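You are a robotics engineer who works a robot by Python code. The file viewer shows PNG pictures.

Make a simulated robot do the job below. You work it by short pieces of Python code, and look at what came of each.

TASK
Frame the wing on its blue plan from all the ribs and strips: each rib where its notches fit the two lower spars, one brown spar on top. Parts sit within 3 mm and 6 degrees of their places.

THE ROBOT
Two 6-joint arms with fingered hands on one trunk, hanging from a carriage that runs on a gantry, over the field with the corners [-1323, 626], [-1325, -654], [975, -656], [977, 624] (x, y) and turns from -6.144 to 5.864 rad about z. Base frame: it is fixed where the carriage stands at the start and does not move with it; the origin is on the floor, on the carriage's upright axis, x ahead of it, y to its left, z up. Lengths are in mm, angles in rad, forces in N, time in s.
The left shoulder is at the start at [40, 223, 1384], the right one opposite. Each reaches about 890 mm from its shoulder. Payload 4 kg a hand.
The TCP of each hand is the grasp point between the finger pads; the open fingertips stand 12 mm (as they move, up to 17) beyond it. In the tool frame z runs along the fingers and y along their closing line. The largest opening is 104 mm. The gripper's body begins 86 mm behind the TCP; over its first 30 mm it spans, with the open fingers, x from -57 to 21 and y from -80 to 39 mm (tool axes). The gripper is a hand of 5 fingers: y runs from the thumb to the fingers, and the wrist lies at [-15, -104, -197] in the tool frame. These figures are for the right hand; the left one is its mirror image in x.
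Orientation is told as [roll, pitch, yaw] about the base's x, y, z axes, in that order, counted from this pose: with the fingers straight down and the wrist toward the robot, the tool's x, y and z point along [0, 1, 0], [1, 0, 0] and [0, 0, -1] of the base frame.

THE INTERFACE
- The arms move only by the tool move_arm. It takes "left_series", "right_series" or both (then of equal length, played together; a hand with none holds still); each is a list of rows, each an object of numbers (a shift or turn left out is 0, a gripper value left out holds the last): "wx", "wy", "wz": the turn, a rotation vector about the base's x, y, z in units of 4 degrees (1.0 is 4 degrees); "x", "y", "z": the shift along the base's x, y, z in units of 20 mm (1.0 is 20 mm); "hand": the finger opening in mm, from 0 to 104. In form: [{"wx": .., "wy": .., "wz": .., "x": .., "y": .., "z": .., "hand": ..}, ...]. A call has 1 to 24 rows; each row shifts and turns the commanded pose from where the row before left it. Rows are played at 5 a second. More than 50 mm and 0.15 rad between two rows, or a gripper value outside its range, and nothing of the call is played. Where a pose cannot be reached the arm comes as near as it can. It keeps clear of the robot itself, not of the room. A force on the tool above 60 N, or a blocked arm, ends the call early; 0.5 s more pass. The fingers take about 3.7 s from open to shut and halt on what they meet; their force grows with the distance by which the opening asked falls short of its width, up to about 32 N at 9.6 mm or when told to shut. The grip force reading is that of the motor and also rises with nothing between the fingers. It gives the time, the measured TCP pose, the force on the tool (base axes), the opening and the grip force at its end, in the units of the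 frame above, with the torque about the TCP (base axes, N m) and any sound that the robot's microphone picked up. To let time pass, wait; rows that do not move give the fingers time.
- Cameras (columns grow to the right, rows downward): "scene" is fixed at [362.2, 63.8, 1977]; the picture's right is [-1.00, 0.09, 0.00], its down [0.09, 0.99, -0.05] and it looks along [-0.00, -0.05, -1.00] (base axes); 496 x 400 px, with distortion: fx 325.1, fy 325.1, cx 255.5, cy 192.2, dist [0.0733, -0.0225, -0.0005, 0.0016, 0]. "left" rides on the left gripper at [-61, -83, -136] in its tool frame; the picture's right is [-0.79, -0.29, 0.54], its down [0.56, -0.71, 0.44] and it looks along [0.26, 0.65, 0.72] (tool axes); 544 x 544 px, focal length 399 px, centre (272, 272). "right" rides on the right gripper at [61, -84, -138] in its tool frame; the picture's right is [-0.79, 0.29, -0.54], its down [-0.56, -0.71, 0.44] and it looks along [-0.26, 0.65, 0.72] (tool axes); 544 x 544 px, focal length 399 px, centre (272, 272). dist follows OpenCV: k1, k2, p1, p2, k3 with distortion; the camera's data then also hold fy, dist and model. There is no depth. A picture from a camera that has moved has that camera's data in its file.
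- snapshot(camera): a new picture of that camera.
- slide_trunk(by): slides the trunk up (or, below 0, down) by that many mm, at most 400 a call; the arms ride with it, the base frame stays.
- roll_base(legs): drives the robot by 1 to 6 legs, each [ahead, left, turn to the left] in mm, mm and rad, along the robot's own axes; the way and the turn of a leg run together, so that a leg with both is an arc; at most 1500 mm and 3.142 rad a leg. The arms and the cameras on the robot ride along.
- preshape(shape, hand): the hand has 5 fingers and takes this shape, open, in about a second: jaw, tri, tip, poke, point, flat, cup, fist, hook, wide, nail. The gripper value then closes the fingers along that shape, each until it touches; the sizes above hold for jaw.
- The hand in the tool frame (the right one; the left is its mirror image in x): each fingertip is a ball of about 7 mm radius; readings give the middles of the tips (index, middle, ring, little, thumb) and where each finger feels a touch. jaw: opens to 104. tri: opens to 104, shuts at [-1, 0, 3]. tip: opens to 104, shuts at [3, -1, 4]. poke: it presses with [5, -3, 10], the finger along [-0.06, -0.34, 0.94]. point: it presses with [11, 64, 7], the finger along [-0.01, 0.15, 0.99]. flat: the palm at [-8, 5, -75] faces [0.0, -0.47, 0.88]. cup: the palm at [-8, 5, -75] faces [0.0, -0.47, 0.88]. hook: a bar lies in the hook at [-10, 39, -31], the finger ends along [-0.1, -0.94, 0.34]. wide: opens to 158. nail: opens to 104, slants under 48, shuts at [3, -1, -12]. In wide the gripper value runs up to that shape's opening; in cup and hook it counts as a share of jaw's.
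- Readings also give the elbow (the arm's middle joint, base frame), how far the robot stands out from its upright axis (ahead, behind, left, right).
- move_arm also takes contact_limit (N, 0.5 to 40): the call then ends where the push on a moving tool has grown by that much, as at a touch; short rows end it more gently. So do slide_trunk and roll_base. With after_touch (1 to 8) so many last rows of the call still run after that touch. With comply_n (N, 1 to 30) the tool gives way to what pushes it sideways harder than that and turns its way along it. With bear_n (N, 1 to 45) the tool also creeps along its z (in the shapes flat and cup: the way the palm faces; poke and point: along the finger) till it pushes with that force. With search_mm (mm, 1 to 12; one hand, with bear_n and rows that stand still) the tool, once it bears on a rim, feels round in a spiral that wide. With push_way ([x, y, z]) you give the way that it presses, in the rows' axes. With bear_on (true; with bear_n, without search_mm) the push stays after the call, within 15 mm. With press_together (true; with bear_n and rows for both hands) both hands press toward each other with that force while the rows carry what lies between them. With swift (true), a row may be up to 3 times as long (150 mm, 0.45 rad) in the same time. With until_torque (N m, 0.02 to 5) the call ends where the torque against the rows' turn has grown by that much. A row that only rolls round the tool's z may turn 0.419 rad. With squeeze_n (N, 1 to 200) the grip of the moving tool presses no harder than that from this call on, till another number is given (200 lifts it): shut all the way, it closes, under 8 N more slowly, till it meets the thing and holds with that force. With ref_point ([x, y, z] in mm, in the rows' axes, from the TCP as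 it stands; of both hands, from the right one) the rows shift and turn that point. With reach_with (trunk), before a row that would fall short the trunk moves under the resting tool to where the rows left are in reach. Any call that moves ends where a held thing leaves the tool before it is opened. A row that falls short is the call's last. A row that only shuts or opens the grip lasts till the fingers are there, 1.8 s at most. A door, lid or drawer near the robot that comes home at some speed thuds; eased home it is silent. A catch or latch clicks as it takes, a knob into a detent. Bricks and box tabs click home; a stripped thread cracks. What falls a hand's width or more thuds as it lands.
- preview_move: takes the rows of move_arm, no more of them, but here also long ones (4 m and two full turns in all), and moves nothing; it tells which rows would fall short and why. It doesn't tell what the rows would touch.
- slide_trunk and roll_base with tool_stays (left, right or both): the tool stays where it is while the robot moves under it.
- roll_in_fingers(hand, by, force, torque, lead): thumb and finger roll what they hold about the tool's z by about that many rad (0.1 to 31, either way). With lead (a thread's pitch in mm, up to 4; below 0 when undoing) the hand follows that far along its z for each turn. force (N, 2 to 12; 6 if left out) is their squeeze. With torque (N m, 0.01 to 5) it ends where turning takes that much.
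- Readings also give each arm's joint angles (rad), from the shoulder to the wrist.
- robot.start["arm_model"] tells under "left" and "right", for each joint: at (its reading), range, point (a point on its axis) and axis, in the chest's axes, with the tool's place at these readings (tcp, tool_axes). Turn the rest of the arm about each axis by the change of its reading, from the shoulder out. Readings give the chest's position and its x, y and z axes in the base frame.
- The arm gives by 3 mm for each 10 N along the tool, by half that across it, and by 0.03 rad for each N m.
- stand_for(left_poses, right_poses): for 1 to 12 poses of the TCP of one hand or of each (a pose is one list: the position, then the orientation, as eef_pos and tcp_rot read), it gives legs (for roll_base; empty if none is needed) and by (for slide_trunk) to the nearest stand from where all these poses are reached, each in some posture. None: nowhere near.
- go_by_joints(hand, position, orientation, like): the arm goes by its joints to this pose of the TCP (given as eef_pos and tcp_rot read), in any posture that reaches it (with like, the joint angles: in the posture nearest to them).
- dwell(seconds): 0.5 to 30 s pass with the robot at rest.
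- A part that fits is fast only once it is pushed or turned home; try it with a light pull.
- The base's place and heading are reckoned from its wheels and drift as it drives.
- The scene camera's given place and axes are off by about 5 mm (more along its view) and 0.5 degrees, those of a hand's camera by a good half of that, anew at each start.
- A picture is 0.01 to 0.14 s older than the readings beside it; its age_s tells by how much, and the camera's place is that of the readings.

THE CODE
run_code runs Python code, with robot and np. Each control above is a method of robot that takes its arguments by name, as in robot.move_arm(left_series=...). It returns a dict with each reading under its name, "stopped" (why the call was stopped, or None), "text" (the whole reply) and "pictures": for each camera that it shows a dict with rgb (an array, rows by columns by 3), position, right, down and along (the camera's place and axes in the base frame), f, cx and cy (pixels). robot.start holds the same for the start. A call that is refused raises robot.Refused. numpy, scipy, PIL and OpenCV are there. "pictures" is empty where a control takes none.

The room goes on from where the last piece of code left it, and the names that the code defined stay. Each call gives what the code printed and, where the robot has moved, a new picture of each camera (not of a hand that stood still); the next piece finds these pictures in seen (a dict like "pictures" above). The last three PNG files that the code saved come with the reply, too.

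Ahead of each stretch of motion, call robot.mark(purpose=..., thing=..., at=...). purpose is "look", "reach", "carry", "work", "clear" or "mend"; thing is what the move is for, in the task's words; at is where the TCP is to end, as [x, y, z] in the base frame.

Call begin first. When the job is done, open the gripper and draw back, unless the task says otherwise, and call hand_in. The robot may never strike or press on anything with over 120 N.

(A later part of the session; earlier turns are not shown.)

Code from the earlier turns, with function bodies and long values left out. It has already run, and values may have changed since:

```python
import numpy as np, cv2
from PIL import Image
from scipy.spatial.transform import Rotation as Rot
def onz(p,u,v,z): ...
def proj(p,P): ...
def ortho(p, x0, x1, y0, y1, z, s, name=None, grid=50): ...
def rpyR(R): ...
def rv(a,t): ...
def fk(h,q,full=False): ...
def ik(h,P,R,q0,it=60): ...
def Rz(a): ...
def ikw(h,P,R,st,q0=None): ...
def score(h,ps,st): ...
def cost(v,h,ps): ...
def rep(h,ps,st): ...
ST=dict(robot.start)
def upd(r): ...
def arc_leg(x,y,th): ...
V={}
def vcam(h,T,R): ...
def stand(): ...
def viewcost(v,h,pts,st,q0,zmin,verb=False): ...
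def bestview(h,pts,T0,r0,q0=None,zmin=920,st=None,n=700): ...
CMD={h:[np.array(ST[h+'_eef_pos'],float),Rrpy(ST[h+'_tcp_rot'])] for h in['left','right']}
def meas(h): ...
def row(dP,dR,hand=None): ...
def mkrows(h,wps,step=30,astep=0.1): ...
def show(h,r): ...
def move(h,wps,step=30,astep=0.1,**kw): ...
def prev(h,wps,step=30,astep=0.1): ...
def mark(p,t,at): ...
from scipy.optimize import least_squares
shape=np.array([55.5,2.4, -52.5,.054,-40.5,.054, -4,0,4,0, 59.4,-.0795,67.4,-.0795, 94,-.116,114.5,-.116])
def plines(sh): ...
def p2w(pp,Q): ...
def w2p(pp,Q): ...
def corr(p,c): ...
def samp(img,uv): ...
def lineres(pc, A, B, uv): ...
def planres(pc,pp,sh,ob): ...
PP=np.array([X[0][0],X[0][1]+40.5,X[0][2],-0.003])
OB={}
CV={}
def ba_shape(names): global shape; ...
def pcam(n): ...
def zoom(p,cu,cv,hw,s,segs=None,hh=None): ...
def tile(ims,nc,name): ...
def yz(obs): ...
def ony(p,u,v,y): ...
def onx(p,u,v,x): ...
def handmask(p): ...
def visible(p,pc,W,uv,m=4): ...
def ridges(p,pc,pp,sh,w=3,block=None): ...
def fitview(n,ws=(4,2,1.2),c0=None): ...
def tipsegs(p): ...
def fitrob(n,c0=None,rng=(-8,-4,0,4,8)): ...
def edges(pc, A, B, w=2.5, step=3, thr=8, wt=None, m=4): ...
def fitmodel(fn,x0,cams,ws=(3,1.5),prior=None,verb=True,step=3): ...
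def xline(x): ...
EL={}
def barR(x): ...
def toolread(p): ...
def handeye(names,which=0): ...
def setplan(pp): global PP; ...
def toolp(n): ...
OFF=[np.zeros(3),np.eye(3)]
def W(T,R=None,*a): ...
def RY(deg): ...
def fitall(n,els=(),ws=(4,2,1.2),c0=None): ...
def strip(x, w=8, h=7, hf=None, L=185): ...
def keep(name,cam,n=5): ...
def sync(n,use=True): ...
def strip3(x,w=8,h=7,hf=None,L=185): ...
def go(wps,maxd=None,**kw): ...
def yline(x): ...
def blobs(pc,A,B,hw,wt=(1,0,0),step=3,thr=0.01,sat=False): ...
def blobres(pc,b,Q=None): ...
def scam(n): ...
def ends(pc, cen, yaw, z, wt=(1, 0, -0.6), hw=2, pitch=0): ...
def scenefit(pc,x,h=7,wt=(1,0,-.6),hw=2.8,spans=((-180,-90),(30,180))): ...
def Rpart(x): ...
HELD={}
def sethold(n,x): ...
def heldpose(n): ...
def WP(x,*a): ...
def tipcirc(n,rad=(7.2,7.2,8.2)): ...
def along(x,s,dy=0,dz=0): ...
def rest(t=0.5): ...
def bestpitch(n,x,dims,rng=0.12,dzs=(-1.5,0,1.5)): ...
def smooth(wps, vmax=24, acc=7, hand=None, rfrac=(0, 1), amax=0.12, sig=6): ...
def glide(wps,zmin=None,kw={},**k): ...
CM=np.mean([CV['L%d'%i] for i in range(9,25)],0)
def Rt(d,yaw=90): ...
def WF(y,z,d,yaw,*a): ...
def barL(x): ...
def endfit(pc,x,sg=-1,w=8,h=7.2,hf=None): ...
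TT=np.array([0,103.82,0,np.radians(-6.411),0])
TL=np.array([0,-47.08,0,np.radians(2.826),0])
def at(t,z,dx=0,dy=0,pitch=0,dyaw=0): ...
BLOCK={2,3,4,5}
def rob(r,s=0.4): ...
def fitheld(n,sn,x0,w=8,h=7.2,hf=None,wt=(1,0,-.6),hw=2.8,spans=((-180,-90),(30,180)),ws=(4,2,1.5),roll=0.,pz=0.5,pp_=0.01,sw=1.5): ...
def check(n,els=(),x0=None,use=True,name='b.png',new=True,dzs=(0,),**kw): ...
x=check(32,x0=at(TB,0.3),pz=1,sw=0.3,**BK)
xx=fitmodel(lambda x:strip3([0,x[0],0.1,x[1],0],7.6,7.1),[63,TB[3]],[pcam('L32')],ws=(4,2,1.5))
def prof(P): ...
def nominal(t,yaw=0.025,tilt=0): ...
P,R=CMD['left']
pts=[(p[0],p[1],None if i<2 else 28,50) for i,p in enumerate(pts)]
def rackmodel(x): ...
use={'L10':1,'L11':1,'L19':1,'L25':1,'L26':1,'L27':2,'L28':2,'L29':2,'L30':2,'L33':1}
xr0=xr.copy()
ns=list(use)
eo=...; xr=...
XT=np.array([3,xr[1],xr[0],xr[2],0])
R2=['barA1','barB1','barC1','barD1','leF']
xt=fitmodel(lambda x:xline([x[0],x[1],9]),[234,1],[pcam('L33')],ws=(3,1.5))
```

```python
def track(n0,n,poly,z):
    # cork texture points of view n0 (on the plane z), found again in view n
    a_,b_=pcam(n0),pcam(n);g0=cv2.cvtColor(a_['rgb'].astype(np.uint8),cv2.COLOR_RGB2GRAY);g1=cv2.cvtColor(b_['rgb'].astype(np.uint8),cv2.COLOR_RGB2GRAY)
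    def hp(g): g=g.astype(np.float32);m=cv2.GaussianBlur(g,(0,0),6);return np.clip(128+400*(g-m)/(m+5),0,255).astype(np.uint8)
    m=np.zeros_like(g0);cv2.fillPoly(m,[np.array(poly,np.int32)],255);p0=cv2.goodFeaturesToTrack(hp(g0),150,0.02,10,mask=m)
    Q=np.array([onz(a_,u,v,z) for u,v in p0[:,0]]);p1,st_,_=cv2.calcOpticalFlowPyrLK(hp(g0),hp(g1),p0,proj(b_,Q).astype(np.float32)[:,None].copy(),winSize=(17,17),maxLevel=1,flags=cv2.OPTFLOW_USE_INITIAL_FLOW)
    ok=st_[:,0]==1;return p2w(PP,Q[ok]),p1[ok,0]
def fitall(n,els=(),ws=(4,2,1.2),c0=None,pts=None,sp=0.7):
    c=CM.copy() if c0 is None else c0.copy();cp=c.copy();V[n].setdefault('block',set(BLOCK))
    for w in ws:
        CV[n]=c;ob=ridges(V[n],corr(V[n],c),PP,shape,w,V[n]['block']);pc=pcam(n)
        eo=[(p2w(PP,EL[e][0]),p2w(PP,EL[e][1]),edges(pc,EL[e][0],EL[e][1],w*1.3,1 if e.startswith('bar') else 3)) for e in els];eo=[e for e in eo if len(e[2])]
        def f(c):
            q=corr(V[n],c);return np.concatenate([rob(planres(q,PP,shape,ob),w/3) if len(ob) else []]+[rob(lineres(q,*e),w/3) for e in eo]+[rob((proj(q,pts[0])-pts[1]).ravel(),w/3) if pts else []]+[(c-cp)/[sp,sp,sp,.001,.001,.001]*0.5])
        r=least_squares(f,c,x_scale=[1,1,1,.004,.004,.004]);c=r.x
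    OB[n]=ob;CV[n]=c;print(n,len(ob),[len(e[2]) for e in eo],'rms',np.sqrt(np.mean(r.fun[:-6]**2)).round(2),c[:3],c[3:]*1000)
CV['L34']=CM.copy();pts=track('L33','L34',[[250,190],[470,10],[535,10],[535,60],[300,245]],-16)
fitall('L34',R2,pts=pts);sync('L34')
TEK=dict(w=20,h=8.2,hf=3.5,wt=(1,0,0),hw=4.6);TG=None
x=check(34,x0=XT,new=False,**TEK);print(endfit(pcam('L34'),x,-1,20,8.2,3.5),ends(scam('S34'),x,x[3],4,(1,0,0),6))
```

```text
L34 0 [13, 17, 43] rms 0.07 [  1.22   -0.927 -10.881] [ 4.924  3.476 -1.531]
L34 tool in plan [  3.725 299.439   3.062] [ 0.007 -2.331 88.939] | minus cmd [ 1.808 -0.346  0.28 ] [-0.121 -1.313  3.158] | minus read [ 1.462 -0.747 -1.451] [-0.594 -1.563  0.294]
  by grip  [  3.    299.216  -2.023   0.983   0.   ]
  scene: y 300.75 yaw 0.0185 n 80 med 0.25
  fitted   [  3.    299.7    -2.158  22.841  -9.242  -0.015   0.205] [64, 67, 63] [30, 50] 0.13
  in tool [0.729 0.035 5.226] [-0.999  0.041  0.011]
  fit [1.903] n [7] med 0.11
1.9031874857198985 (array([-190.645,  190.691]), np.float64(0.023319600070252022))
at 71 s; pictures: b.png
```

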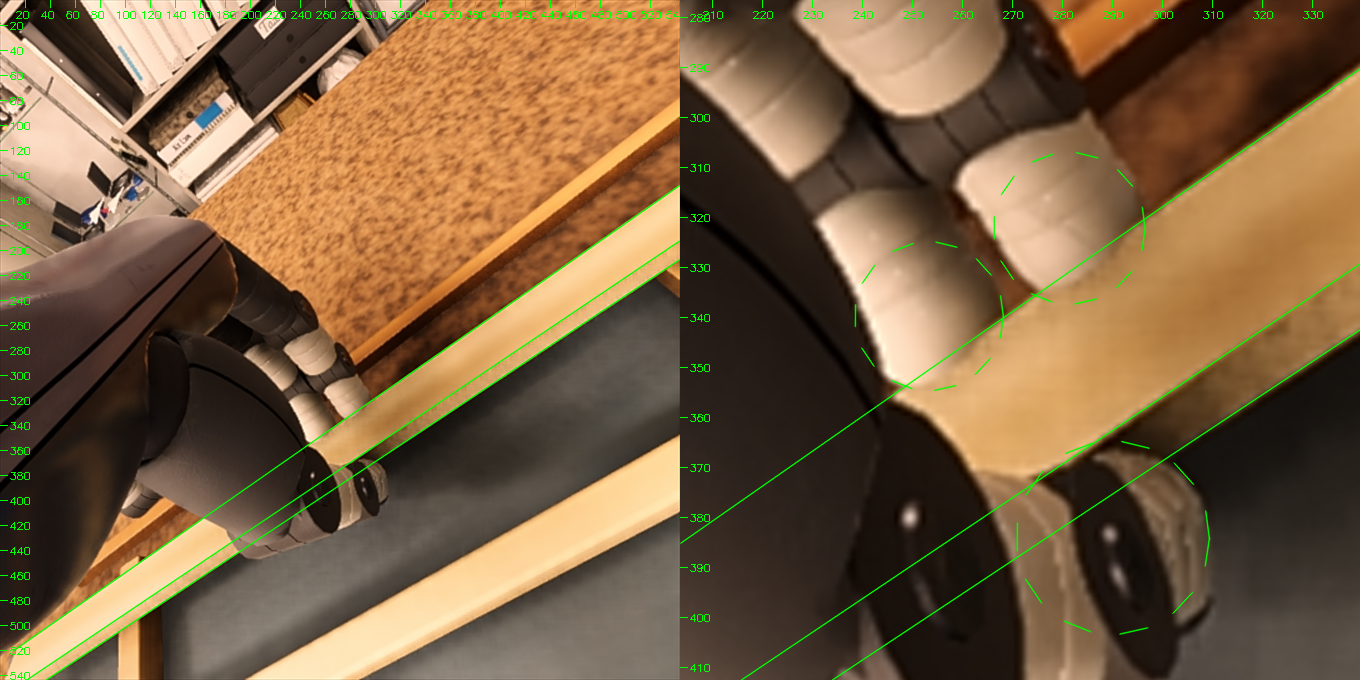

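```python
x=fitheld('L34',None,[3,299.7,-2.0,.018,0],pz=.05,pp_=.0003,**TEK);print(endfit(pcam('L34'),x,-1,20,8.2,3.5));x[0]=3.1;sethold('L34',x)
OFF[0]=np.array([0.8,0.3,0.3]);OFF[1]=Rot.from_rotvec([-.004,0,0.002]).as_matrix()
mark('carry','trailing edge',WP(at(TT,7))[0])
r=glide([WP(at(x,29)),WP(at(TT,26)),WP(at(TT,11.5,0,0.4))],zmin=3,rfrac=(.12,.85),acc=5,vmax=26)
BLOCK={2,3,4,5,6,7};TG=TT;TEK.update(wt=(1,0,-.3),spans=((-180,-100),(30,180)))
EL['mF'],EL['mN'],EL['mT']=strip3([0,0.1,0,0.001,0],8,7.2)
xm=fitmodel(lambda x:strip3([0,x[0],0,x[1],0],8,7.3)[:2],[0,0],[pcam(n) for n in('L24','L29','L30','L32')],ws=(2,1.5));EL['mF'],EL['mN'],EL['mT']=strip3([0,xm[0],0,xm[1],0],8,7.3)
EL['kF'],EL['kN'],EL['kT']=strip3([0,xx[0],0.1,xx[1],0],7.6,7.1)
x=check(35,['kF','barC1','barA1','leF'],**TEK)
try:print('root end',endfit(pcam('L35'),x,-1,20,8.2,3.5))
except Exception as e:print(e)
```

```text
fitted   [  3.    299.563  -2.     16.765  -0.003  -0.016   0.151] [65, 68, 64] [] 0.07
  fit [-0.963] n [7] med 0.09
-0.9629833549357495
  held at [ 0.626 -0.093  5.062] axis [-0.999  0.035  0.001]
  15 rows [[2.8, 300.0, 6.2], [2.8, 244.0, 31.8], [1.0, 128.9, 31.2], [0.6, 104.0, 16.6]]
t 74.4 stopped: None | pos [98.3, -53.6, 859.7] rot [-0.002, -0.043, 1.419] | cmd [100.2 -55.  857.4] [ 0.001 -0.045  1.42 ]
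  F [0.6, -0.9, 0.4] T [-0.01, 0.0, 0.02] open 19.1 grip 7.8 
  tips [[-7.2, 15.9, 3.0], [9.6, 15.8, 4.5], [27.0, -6.1, -63.9], [43.3, -6.9, -68.8], [-0.2, -16.1, 1.9]] 
  q [-0.141, 0.265, 0.0, 1.855, 0.452, -1.042, -0.291] chest [480.4, -435.4, 1383.1]
  > left_touch: [[-7.7, 10.3, 3.1], [10.1, 9.8, 2.8], -, -, [0.0, -9.5, 2.6]]
  > left joints allow a turn about the tool's z of: [1.745, -2.793]
  fit [0.216 0.002] n [73, 57, 39, 19, 37, 28, 35, 23] med 0.24
L35 103 [59, 22, 53] rms 0.13 [  1.571  -1.333 -10.252] [ 4.139  4.79  -1.816]
L35 tool in plan [  0.368 104.544  16.111] [-0.183 -2.265 81.465] | minus cmd [ 0.52   0.83  -0.151] [-5.643 -3.097  0.068] | minus read [ 2.27  -0.37  -1.933] [-2.09  -1.884  0.071]
  by grip  [  -0.219  104.741   11.047 -113.817    3.268]
  scene: y 104.53 yaw -0.1217 n 76 med 0.11
  fitted   [  -0.219  104.359   11.013 -119.619   18.257   -0.02     0.292] [67, 68, 55] [26, 50] 0.07
  in tool [ 0.57  -0.472  5.081] [-0.999  0.03  -0.014]
  ends off target [-0.241  1.979  7.545] [-0.316 -0.957 14.482]
  fit [-1.385] n [12] med 0.04
root end -1.3847686081797694
at 74 s; pictures: scene, left, b.png
```

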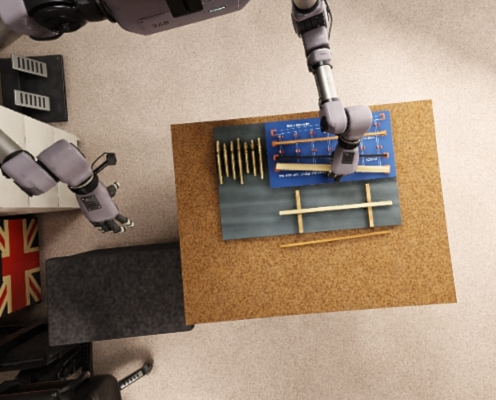

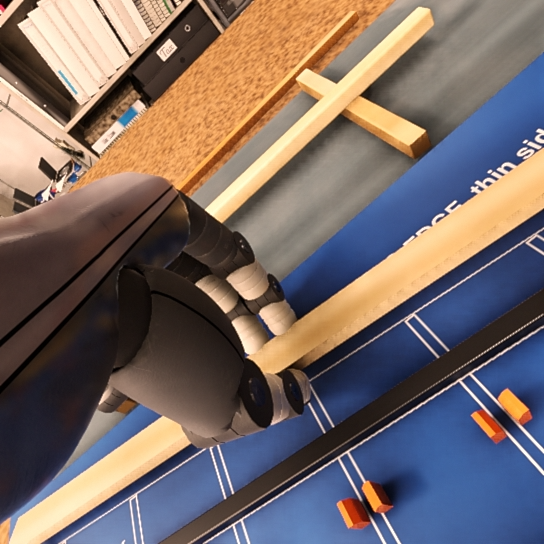

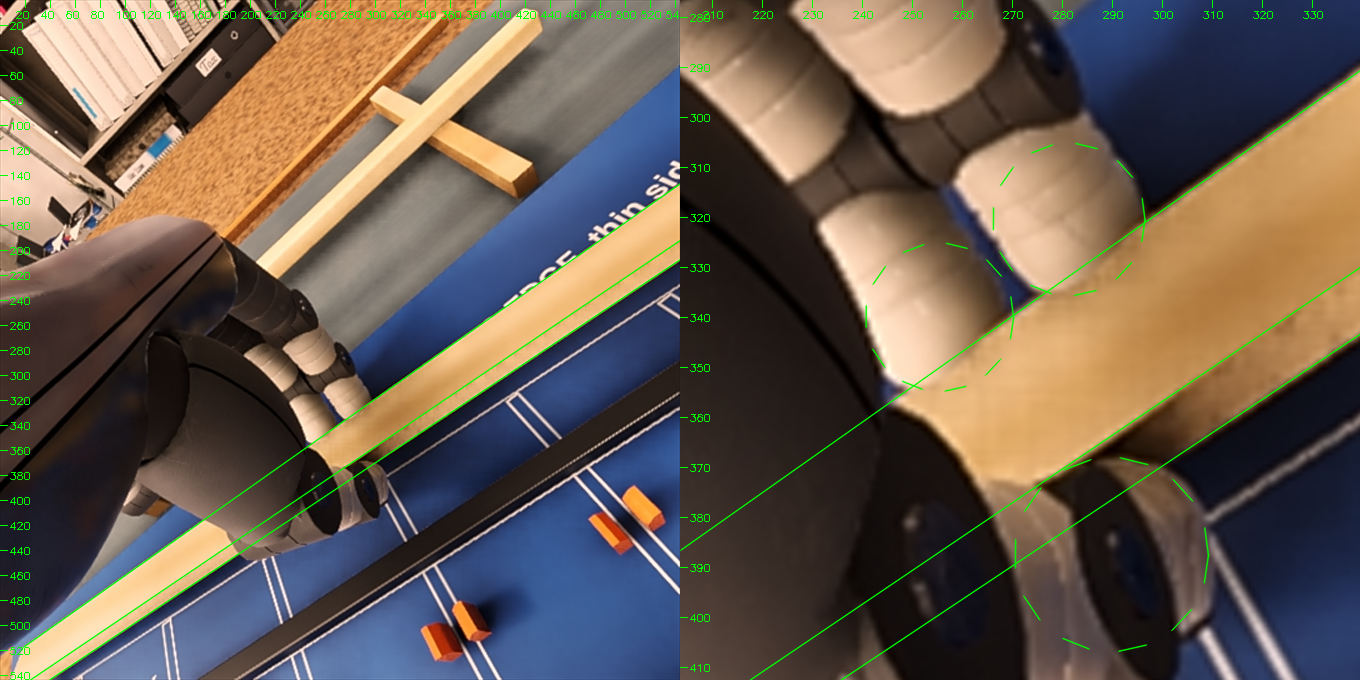

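```python
sethold('L35',x)
r=go([WP(at(TT,7.1,0.3,0.5,.015),None,2.2)],maxd=6)
x=check(36,['kF','barC1','barA1','leF'],**TEK)
try:print('root end',endfit(pcam('L36'),x,-1,20,8.2,3.5))
except Exception as e:print(e)
```

```text
held at [ 0.57  -0.472  5.081] axis [-0.999  0.03  -0.014]
  to plan [  0.4 103.6  12.3] delta [ 0.6 -0.1 -3.9]
t 75.3 stopped: None | pos [99.8, -55.9, 857.5] rot [-0.002, -0.042, 1.429] | cmd [100.8 -55.1 853.5] [ 0.004 -0.045  1.428]
  F [-0.8, 0.3, 0.3] T [0.0, -0.01, -0.01] open 18.1 grip 4.1 
  tips [[-7.9, 15.8, 3.8], [9.6, 15.8, 4.5], [26.3, -5.0, -63.7], [43.0, -8.0, -69.3], [-0.4, -16.8, 3.0]] 
  q [-0.141, 0.255, 0.0, 1.847, 0.44, -1.031, -0.29] chest [480.4, -435.4, 1383.1]
  > left_touch: [[-6.8, 9.7, 2.8], [9.9, 8.9, 4.3], -, -, [-0.9, -11.0, 3.0]]
  > left joints allow a turn about the tool's z of: [1.745, -2.793]
L36 100 [60, 20, 52] rms 0.15 [ 0.66  -1.524 -9.951] [ 3.965  4.121 -0.429]
L36 tool in plan [  1.152 104.429  12.632] [-0.158 -2.268 81.972] | minus cmd [0.715 0.788 0.286] [-5.879 -5.913  1.209] | minus read [ 1.537  1.084 -2.339] [-1.471 -1.039 -0.766]
  by grip  [   0.563  104.239    7.535 -110.746   17.822]
  scene: y 104.12 yaw -0.1186 n 76 med 0.08
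  fitted   [   0.563  103.684    7.426 -116.983   24.985    0.       0.22 ] [67, 69, 66] [26, 50] 0.1
  in tool [ 0.492 -1.026  5.168] [-0.999  0.024 -0.021]
  ends off target [0.637 0.894 2.679] [ 0.513 -1.039 12.173]
  fit [-1.004] n [9] med 0.22
root end -1.004034751798004
at 75 s; pictures: scene, left, b.png
```

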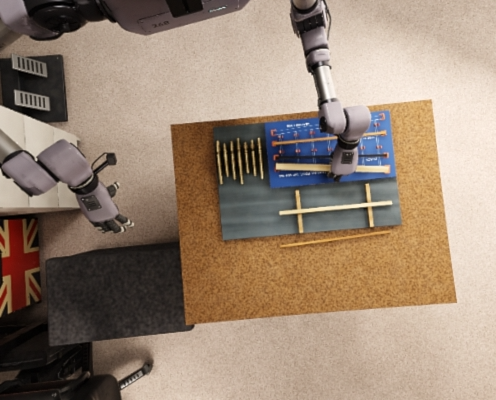

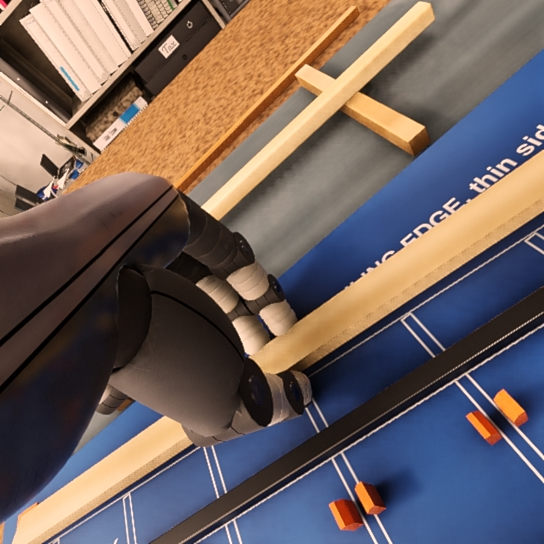

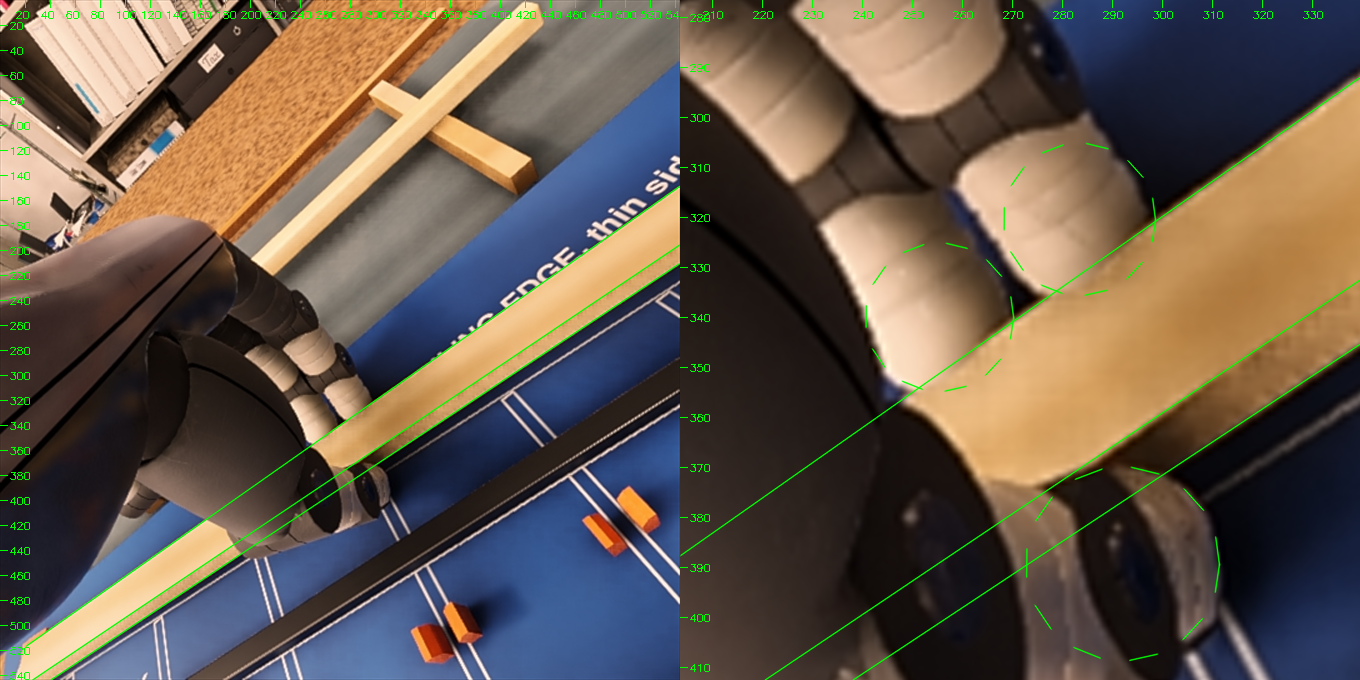

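```python
sethold('L36',x)
w=WP(at(TT,7.0,-0.25,0.5,.019,0.001))
r=go([w],maxd=2)
ET=['kF','barC1','barA1','leF']
keep('L37','left');fitall('L37',ET);sync('L37');xh=heldpose('L37');e=Rpart(TT).T@(xh[:3]-TT[:3]);print(e,xh[3]-TT[3],xh[4])
if abs(e[0]+.1)<0.55 and abs(e[1]-.3)<1 and abs(xh[3]-TT[3])<0.006:
    mark('clear','trailing edge',w[0])
    r=go([w+(27,),w+(27,),w+(27,)],maxd=1)
    x=check(38,ET,x0=at(TT,0.3),pz=1,dzs=(0,1.3,2.6),**TEK)
```

```text
held at [ 0.492 -1.026  5.168] axis [-0.999  0.024 -0.021]
  to plan [ -0.3 104.3  11.9] delta [-0.7  0.7 -0.4]
t 76.0 stopped: None | pos [98.3, -53.3, 855.5] rot [0.007, -0.044, 1.437] | cmd [100.  -54.4 853.1] [ 0.01  -0.044  1.433]
  F [0.0, -0.2, 1.5] T [-0.04, 0.01, -0.01] open 16.7 grip 1.6 
  tips [[-7.9, 15.8, 3.8], [9.9, 14.7, 4.5], [27.2, -5.9, -61.9], [41.8, -8.5, -68.2], [-0.4, -16.8, 3.0]] 
  q [-0.143, 0.25, 0.0, 1.847, 0.422, -1.028, -0.283] chest [480.3, -435.3, 1383.1]
  > left_touch: [[-7.1, 9.6, 4.4], [9.8, 8.4, 5.0], -, -, [-2.4, -14.4, 7.4]]
  > left joints allow a turn about the tool's z of: [1.745, -2.793]
L37 102 [60, 20, 53] rms 0.16 [ 0.386 -0.966 -9.874] [ 2.878  4.132 -0.604]
L37 tool in plan [  0.067 104.583  12.7  ] [ 0.341 -2.271 82.459] | minus cmd [0.36  0.281 0.783] [-5.316 -3.255  3.966] | minus read [ 1.396 -0.297 -1.422] [-2.846 -0.932 -0.162]
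[-0.558 -0.044  7.498] 0.003746117261020754 0.016288939759997567
  to plan [ -0.3 104.3  11.9] delta [0. 0. 0.]
  to plan [ -0.3 104.3  11.9] delta [0. 0. 0.]
  to plan [ -0.3 104.3  11.9] delta [0. 0. 0.]
t 77.7 stopped: None | pos [98.5, -53.0, 855.7] rot [0.007, -0.04, 1.437] | cmd [100.  -54.4 853.1] [ 0.01  -0.044  1.433]
  F [1.2, 0.4, 2.4] T [-0.06, 0.0, 0.01] open 28.0 grip 0.2 
  tips [[-6.8, 20.6, 4.4], [10.4, 20.3, 3.9], [27.2, -5.9, -61.9], [42.3, -8.4, -67.3], [-0.8, -23.7, 3.4]] 
  q [-0.141, 0.248, 0.0, 1.847, 0.421, -1.031, -0.283] chest [480.3, -435.3, 1383.1]
  > left_mean force: [-0.16, 0.25, 2.29]
  > left_touch: [-, -, -, -, [-4.7, -26.0, 11.8]]
  > right_mean force: [0.01, 0.0, -0.29]
  > left joints allow a turn about the tool's z of: [1.745, -2.793]
L38 98 [60, 20, 54] rms 0.17 [ 0.342 -1.006 -9.856] [ 2.925  4.179 -0.465]
L38 tool in plan [  0.261 104.971  12.81 ] [ 0.341 -2.193 82.441] | minus cmd [0.554 0.669 0.893] [-6.676 -3.061  3.65 ] | minus read [ 1.392 -0.225 -1.451] [-1.553 -1.074 -0.391]
  by grip  [   0.     103.82     0.3   -111.893    0.   ]
  scene: y 104.87 yaw -0.1082 n 76 med 0.15
  fitted   [   0.     104.625   -0.116 -107.477   -7.963    0.028    0.079] [0, 68, 49] [26, 50] 0.11
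  in tool [ 0.137 -0.872 12.903] [-1.     0.024  0.003]
  ends off target [-0.082 -0.039  1.397] [-0.098  1.639 -1.629]
at 78 s; pictures: scene, left, b.png
```

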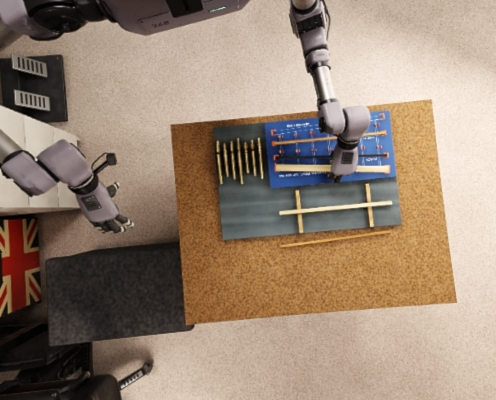

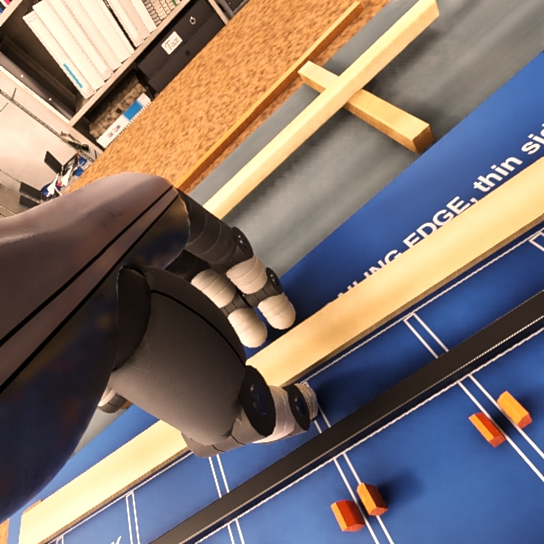

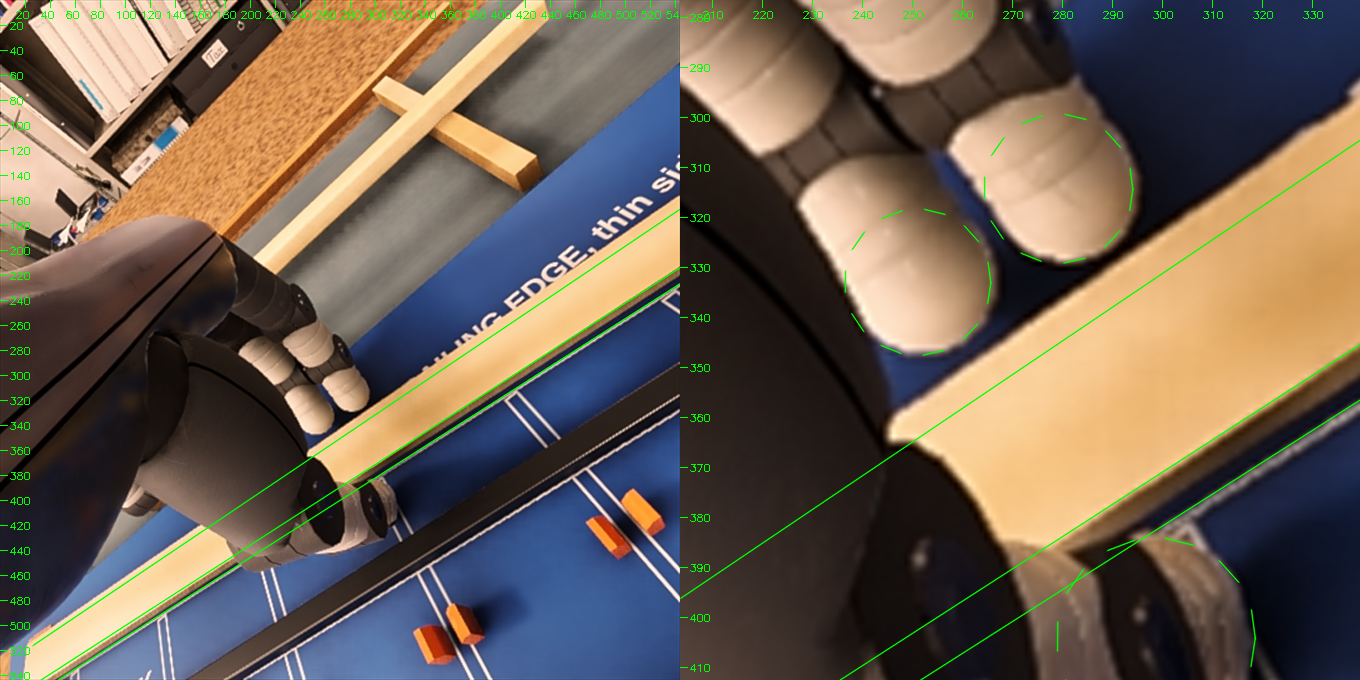

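```python
x=fitheld('L38','S38',at(TT,3,0,1.5,0,0.002),roll=0.25,pz=2,ws=(3,2,1.5),**TEK)
print(Rpart(TG).T@(along(x,-190)-along(TG,-190)),Rpart(TG).T@(along(x,190)-along(TG,190)))
c=pcam('L38')
tile([zoom(c,45,505,40,8),zoom(c,45,505,40,8,strip3(x,20,8.2,3.5,190)),zoom(c,500,215,40,8,strip3(x,20,8.2,3.5,190)),zoom(pcam('L36'),45,505,40,8)],2,'a.png')
Image.fromarray(np.vstack([np.hstack([ortho(scam(n),x0,x0+70,y0,y0+50,5,9,grid=10) for x0,y0 in((-220,100),(150,60))]) for n in['S2','S38']])).save('o.png')
```

```text
fitted   [   0.167  105.224    3.673 -107.129    1.184    0.271   -0.006] [63, 52, 67] [26, 50] 0.09
[0.012 0.508 3.449] [0.007 2.319 3.898]
at 78 s; pictures: a.png, o.png
```

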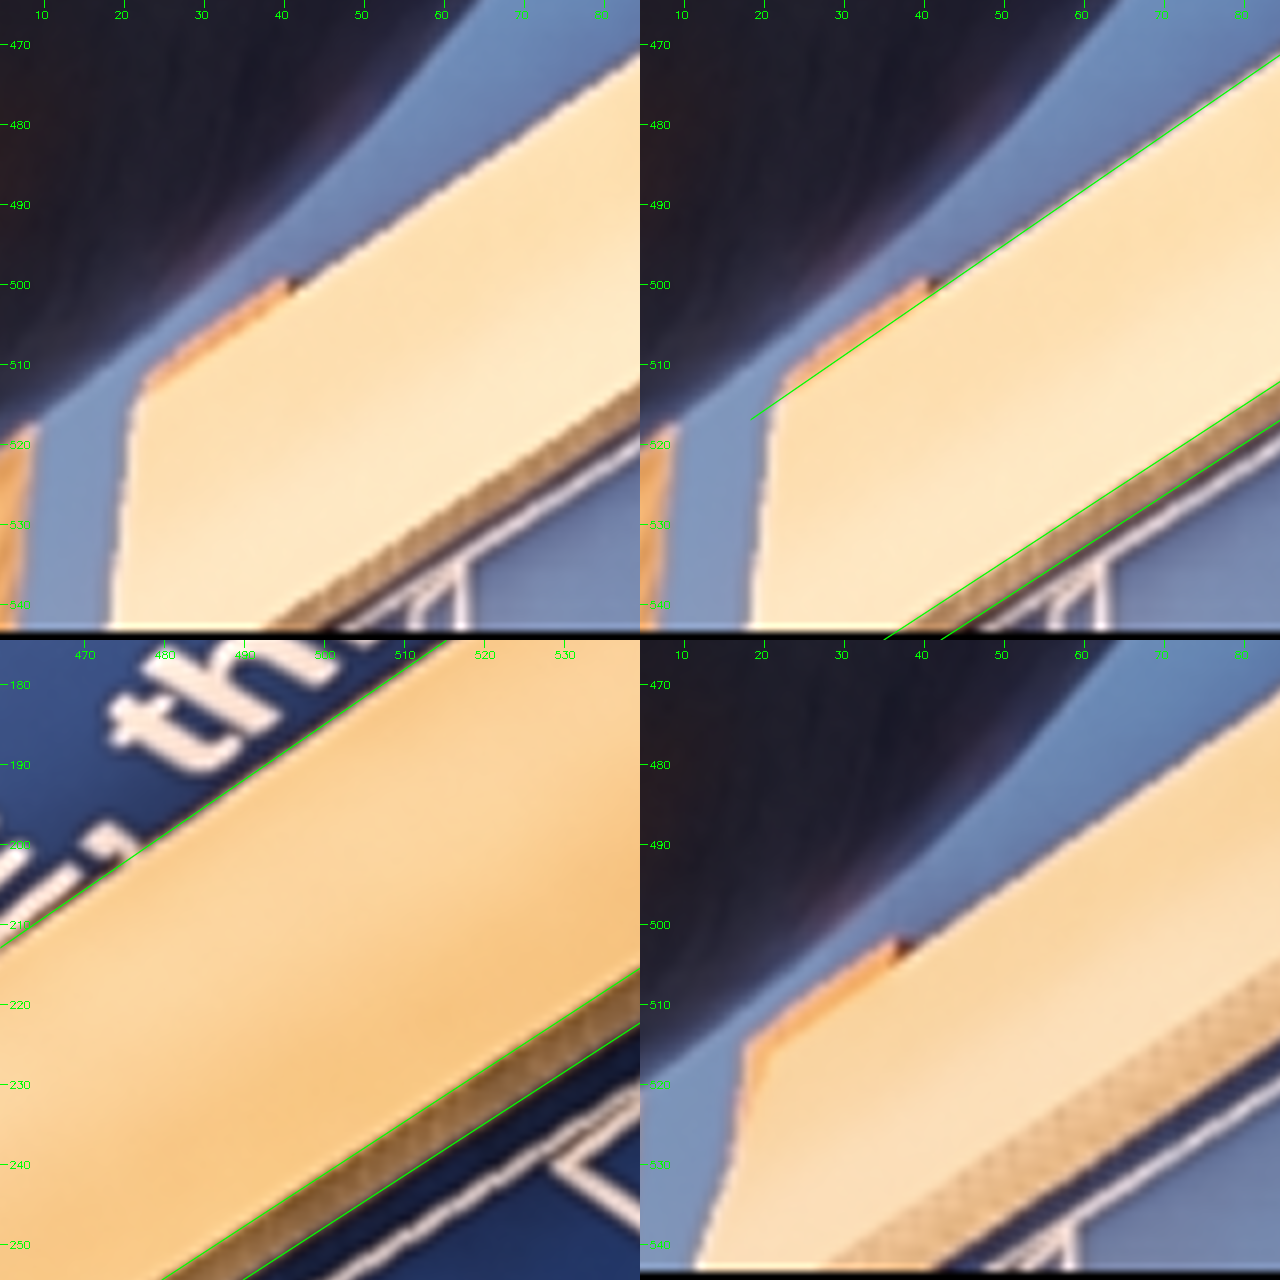

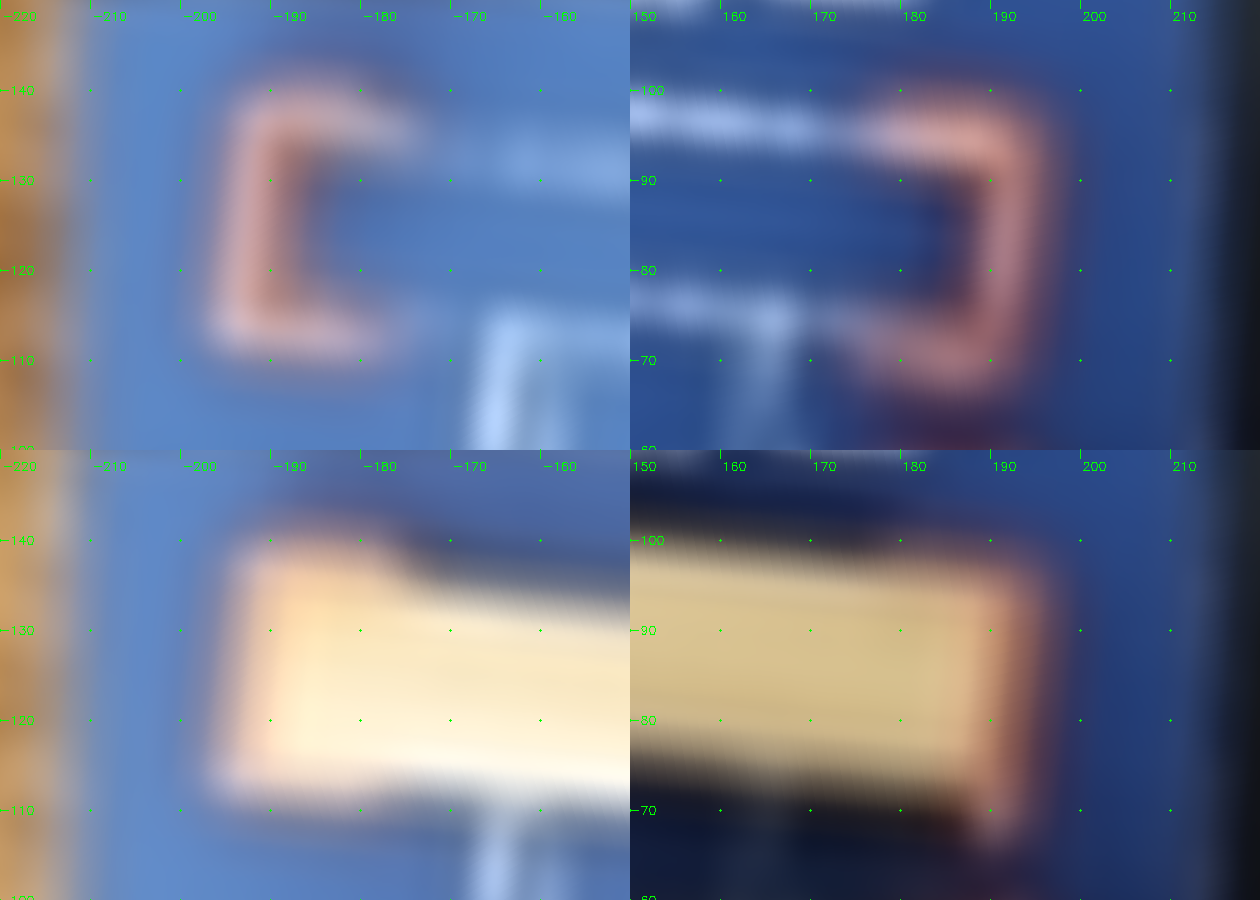

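```python
T,R=toolp('L38');R1=rv(Rpart(TT)[:,0],np.radians(-2.5))@R;ny=Rpart(TT)[:,1]
mark('mend','trailing edge',W(T-5.6*ny)[0])
OFF[0][2]=0.3
r=go([W(T-2*ny+[0,0,.4],R1),W(T-5.8*ny+[0,0,.4],R1,None,1.3)],maxd=7)
x=check(39,ET,x0=at(TT,0.2),pz=1,**TEK)
```

```text
to plan [ -0.5 102.3  12.9] delta [-0.2 -2.   1. ]
  to plan [-0.9 98.5 12.9] delta [-0.4 -3.8  0. ]
t 78.8 stopped: None | pos [97.8, -60.0, 855.8] rot [0.005, -0.001, 1.439] | cmd [ 99.4 -60.2 854.1] [ 0.009 -0.001  1.434]
  F [-0.1, 0.7, -0.5] T [-0.04, -0.01, 0.02] open 27.2 grip 0.0 
  tips [[-6.8, 20.6, 4.4], [10.4, 20.3, 3.9], [26.4, -7.2, -56.2], [42.2, -10.3, -61.8], [0.5, -21.9, 2.8]] 
  q [-0.134, 0.248, 0.0, 1.854, 0.407, -1.084, -0.272] chest [480.4, -435.5, 1383.1]
  > left joints allow a turn about the tool's z of: [1.745, -2.618]
L39 118 [61, 21, 53] rms 0.19 [ 1.364 -1.505 -9.435] [ 2.867  3.674 -0.986]
L39 tool in plan [-0.122 98.917 12.922] [ 0.229  0.162 82.455] | minus cmd [0.819 0.378 0.012] [-4.314 -4.465  3.884] | minus read [ 2.018  0.334 -1.756] [-2.404 -0.943 -0.901]
  by grip  [   0.     103.82     0.2   -111.893    0.   ]
  scene: y 104.32 yaw -0.1128 n 76 med 0.18
  fitted   [   0.     103.872   -0.379 -111.357   -0.277   -0.047    0.968] [61, 71, 74] [26, 50] 0.12
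  in tool [ 0.477  4.966 13.29 ] [-1.     0.02  -0.004]
  ends off target [-0.006 -0.05  -0.327] [-0.006  0.154 -0.432]
at 79 s; pictures: scene, left, b.png
```

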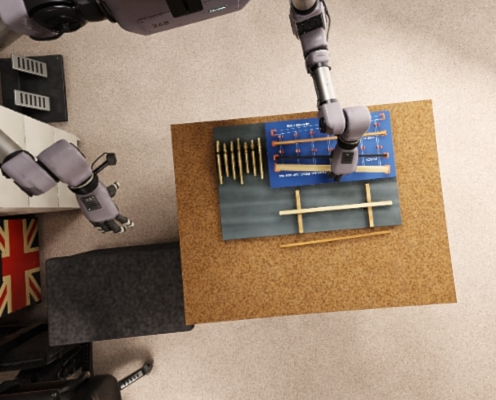

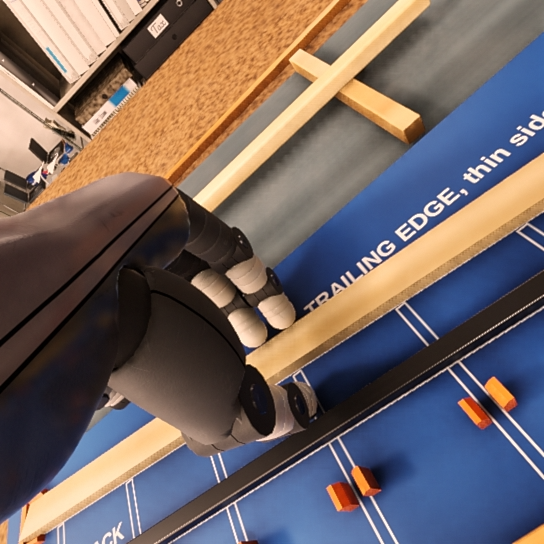

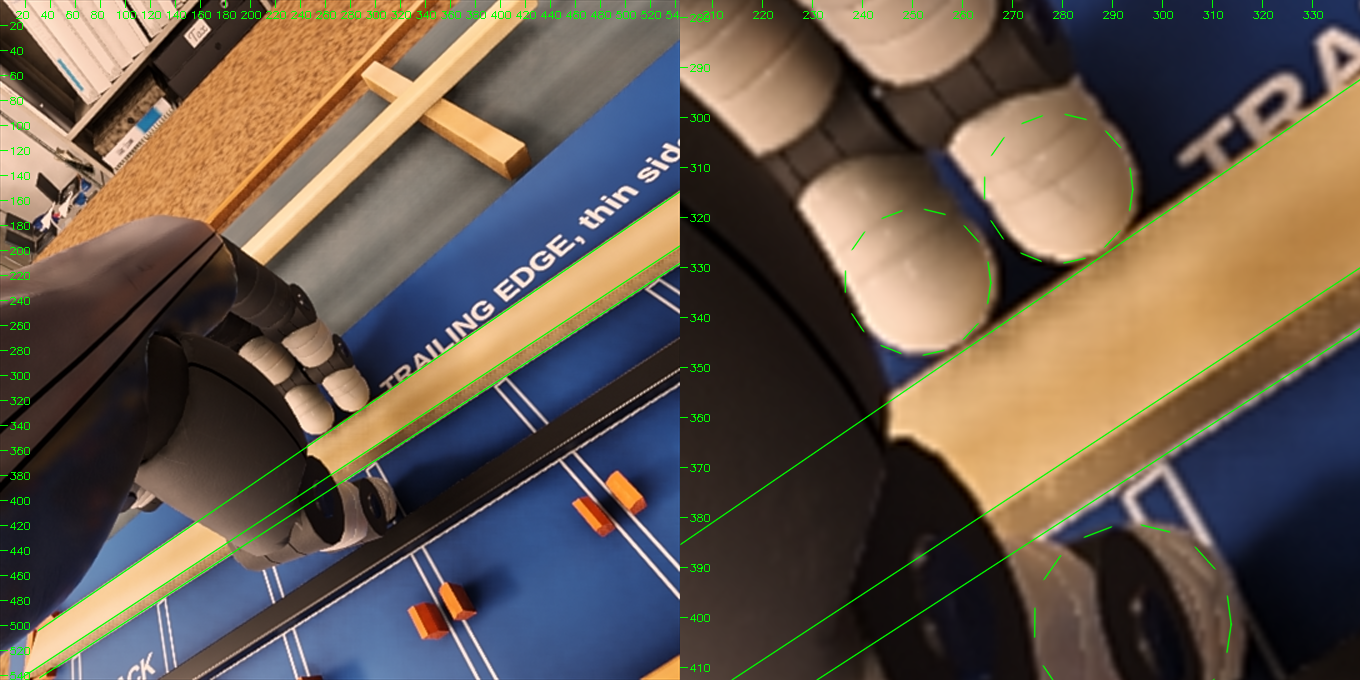

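```python
OFF[0]=np.array([1.0,0.0,0.3]);OFF[1]=Rot.from_rotvec([-.004,-.002,0.001]).as_matrix()
XL=np.array([3.0,239.55,-2.0,0.0053,0])
print('LE ends',ends(scam('S39'),XL,XL[3],9,(1,0,0)),ends(scam('S35'),XL,XL[3],9,(1,0,0)),[endfit(pcam(n),XL,1,11,11.8) for n in('L38','L39')],endfit(pcam('L4'),[3,238.3,-2,0,0],1,11,11.8))
nominal([-23.5,-0.7+23.5*.03,10.3],0.03,1.5)
mark('reach','leading edge',WP(XL)[0])
P,R=CMD['left']
pts=smooth([(P+[0,3,20],R),WP(at(XL,24)),WP(at(XL,5))],vmax=28,acc=7,rfrac=(.1,.85));pts=[(p[0],p[1],None if i<2 else 21,50) for i,p in enumerate(pts)]
r=move('left',pts,astep=0.149)
for k in 'ABCD':
    xx_=EL['bar%s1'%k][0][0];EL['bar%s1'%k]=([xx_,257,-2.02],[xx_,308,-2.02]);EL['bar%s2'%k]=([xx_,170,-2.02],[xx_,226,-2.02])
BARS=['bar%s%d'%(k,i) for k in 'ABCD' for i in(1,2)]+['plan']
keep('L40','left');fitall('L40',BARS+['leF']);sync('L40');print(heldpose('L40'))
```

```text
Traceback (most recent call last):
  File "code74", line 4, in <module>
    print('LE ends',ends(scam('S39'),XL,XL[3],9,(1,0,0)),ends(scam('S35'),XL,XL[3],9,(1,0,0)),[endfit(pcam(n),XL,1,11,11.8) for n in('L38','L39')],endfit(pcam('L4'),[3,238.3,-2,0,0],1,11,11.8))
                                                                                               ~~~~~~^^^^^^^^^^^^^^^^^^^^^^
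  File "code58", line 9, in endfit
    return fitmodel(fn,[0.],[pc],ws=(3,1.5),step=0.7)[0]
           ~~~~~~~~^^^^^^^^^^^^^^^^^^^^^^^^^^^^^^^^^^
  File "code22", line 23, in fitmodel
    r=least_squares(f,x,loss='cauchy',f_scale=0.4,x_scale='jac');x=r.x
  File "code22", line 22, in f
    return np.concatenate(o)
           ~~~~~~~~~~~~~~^^^
ValueError: need at least one array to concatenate
at 79 s; pictures: none, as the robot has not moved
```

```python
_endfit=endfit
def endfit(*a,**k):
    try: return round(float(_endfit(*a,**k)),2)
    except ValueError: return None
print('LE ends',ends(scam('S39'),XL,XL[3],9,(1,0,0)),ends(scam('S35'),XL,XL[3],9,(1,0,0)),[endfit(pcam(n),XL,1,11,11.8) for n in('L35','L10')],endfit(pcam('L4'),[3,238.3,-2,0,0],1,11,11.8))
nominal([-23.5,-0.7+23.5*.03,10.3],0.03,1.5)
mark('reach','leading edge',WP(XL)[0])
P,R=CMD['left']
pts=smooth([(P+[0,3,20],R),WP(at(XL,24)),WP(at(XL,5))],vmax=28,acc=7,rfrac=(.1,.85));pts=[(p[0],p[1],None if i<2 else 21,50) for i,p in enumerate(pts)]
r=move('left',pts,astep=0.149)
for k in 'ABCD':
    xx_=EL['bar%s1'%k][0][0];EL['bar%s1'%k]=([xx_,257,-2.02],[xx_,308,-2.02]);EL['bar%s2'%k]=([xx_,170,-2.02],[xx_,226,-2.02])
BARS=['bar%s%d'%(k,i) for k in 'ABCD' for i in(1,2)]+['plan']
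keep('L40','left');fitall('L40',BARS+['leF']);sync('L40');print(heldpose('L40'),endfit(pcam('L40'),XL,-1,11,11.8))
```

```text
fit [-0.972] n [12] med 0.12
  fit [-0.923] n [12] med 0.07
  fit [-0.869] n [12] med 0.06
LE ends (array([-189.885,  189.597]), np.float64(-0.14358492007255563)) (array([-189.888,  189.572]), np.float64(-0.157907499964125)) [-0.97, -0.92] -0.87
t 81.2 stopped: None | pos [78.3, 81.1, 855.8] rot [0.0, -0.026, 1.542] | cmd [ 79.   81.2 854.2] [ 0.003 -0.03   1.544]
  F [-0.3, 0.0, -0.1] T [0.03, -0.02, 0.04] open 20.4 grip 0.0 
  tips [[-7.1, 17.9, 4.0], [9.6, 17.9, 3.6], [26.2, -6.2, -54.3], [42.2, -10.3, -61.8], [-0.1, -19.2, 2.3]] 
  q [0.286, 0.131, 0.0, 1.365, 0.297, -1.002, -0.276] chest [480.4, -435.4, 1383.1]
  > left joints allow a turn about the tool's z of: [1.222, -2.094]
L40 0 [33, 48, 3, 20, 25, 4, 63] rms 0.18 [  1.539  -0.695 -10.568] [ 5.07   5.422 -0.807]
L40 tool in plan [-20.697 240.536  12.145] [-0.118 -1.291 88.423] | minus cmd [ 0.795  0.681 -0.87 ] [-7.716 -4.734 -1.901] | minus read [ 1.756  0.148 -1.989] [-1.791 -2.575 -1.435]
  fit [1.591] n [12] med 0.11
[  2.822 240.125   1.896   0.002   0.003] 1.59
at 81 s; pictures: scene, left
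```

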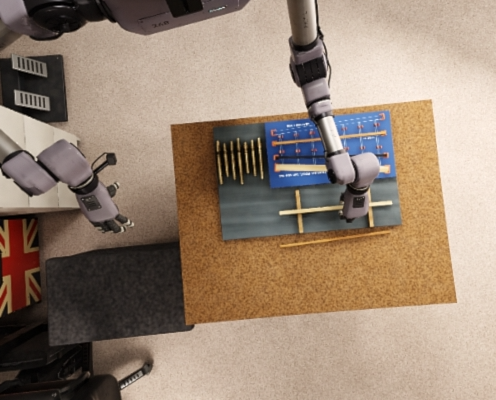

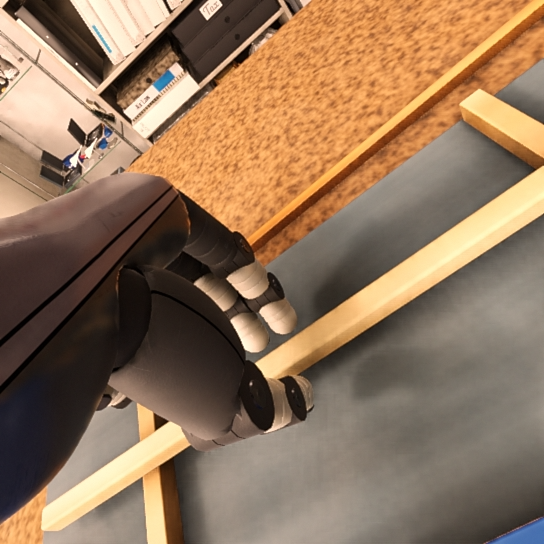

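```python
r=go([WP(XL,18,2),WP(XL,18),WP(XL,7),WP(XL,7),WP(XL,7)],maxd=6,squeeze_n=8)
keep('L41','left');CV['L41']=CM.copy();fitall('L41',BARS,pts=track('L40','L41',[[210,150],[400,10],[490,10],[240,215]],-16));sync('L41')
LEK=dict(w=11.2,h=11.4,wt=(1,0,-.3),hw=3.4);TG=None
x=fitheld('L41',None,[3.1,239.6,-1.7,.005,0],pz=.05,pp_=.0003,**LEK);print(endfit(pcam('L41'),x,-1,11,11.5));sethold('L41',x);XL1=x.copy()
mark('carry','leading edge',WP(at(TL,2.5))[0])
if ST['left_finger_force']>5 and ST['left_opening']>9:
    r=go([WP(at(x,3)),WP(at(x,16),None,5)],maxd=17)
    x=check(42,BARS,**LEK);print(endfit(pcam('L42'),x,-1,11,11.5))
```

```text
to plan [-21.3 239.2   9.2] delta [ 0.2 -0.7 -3.8]
  to plan [-21.3 239.2   9.2] delta [0. 0. 0.]
  to plan [-21.3 239.2   9.2] delta [0. 0. 0.]
  to plan [-21.3 239.2   9.2] delta [0. 0. 0.]
  to plan [-21.3 239.2   9.2] delta [0. 0. 0.]
t 83.2 stopped: None | pos [78.5, 80.6, 852.2] rot [-0.001, -0.035, 1.543] | cmd [ 79.2  80.5 850.3] [ 0.006 -0.034  1.546]
  F [-0.6, 0.3, -0.6] T [0.01, -0.02, 0.03] open 8.9 grip 6.4 
  tips [[-6.5, 10.2, 3.8], [10.1, 10.8, 3.7], [26.2, -7.3, -61.6], [41.6, -10.0, -67.2], [-0.4, -13.1, 3.2]] 
  q [0.279, 0.131, 0.0, 1.36, 0.302, -0.983, -0.279] chest [480.4, -435.4, 1383.1]
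  > left_mean force: [-0.14, 0.09, -0.09]
  > left_touch: [[-6.9, 5.2, 4.1], [10.0, 4.9, 3.5], -, -, [0.1, -7.0, 3.2]]
  > right_mean force: [-0.17, 0.07, 0.01]
  > left joints allow a turn about the tool's z of: [1.222, -2.094]
L41 0 [34, 49, 2, 21, 25, 5] rms 0.12 [ 0.755 -0.656 -9.991] [ 5.388  3.813 -1.895]
L41 tool in plan [-20.503 239.845   8.455] [-0.134 -1.891 88.426] | minus cmd [ 0.783  0.671 -0.729] [-0.973 -8.021 -4.792] | minus read [ 1.286  0.415 -1.952] [-0.331 -2.103 -1.256]
  fitted   [  3.1   238.791  -1.7    -9.446  -0.003   0.093   0.059] [63, 67, 67] [] 0.08
  fit [-1.317] n [12] med 0.14
-1.32
  held at [-23.599  -0.741  10.192] axis [-1.     0.018  0.003]
at 83 s; pictures: scene, left
```

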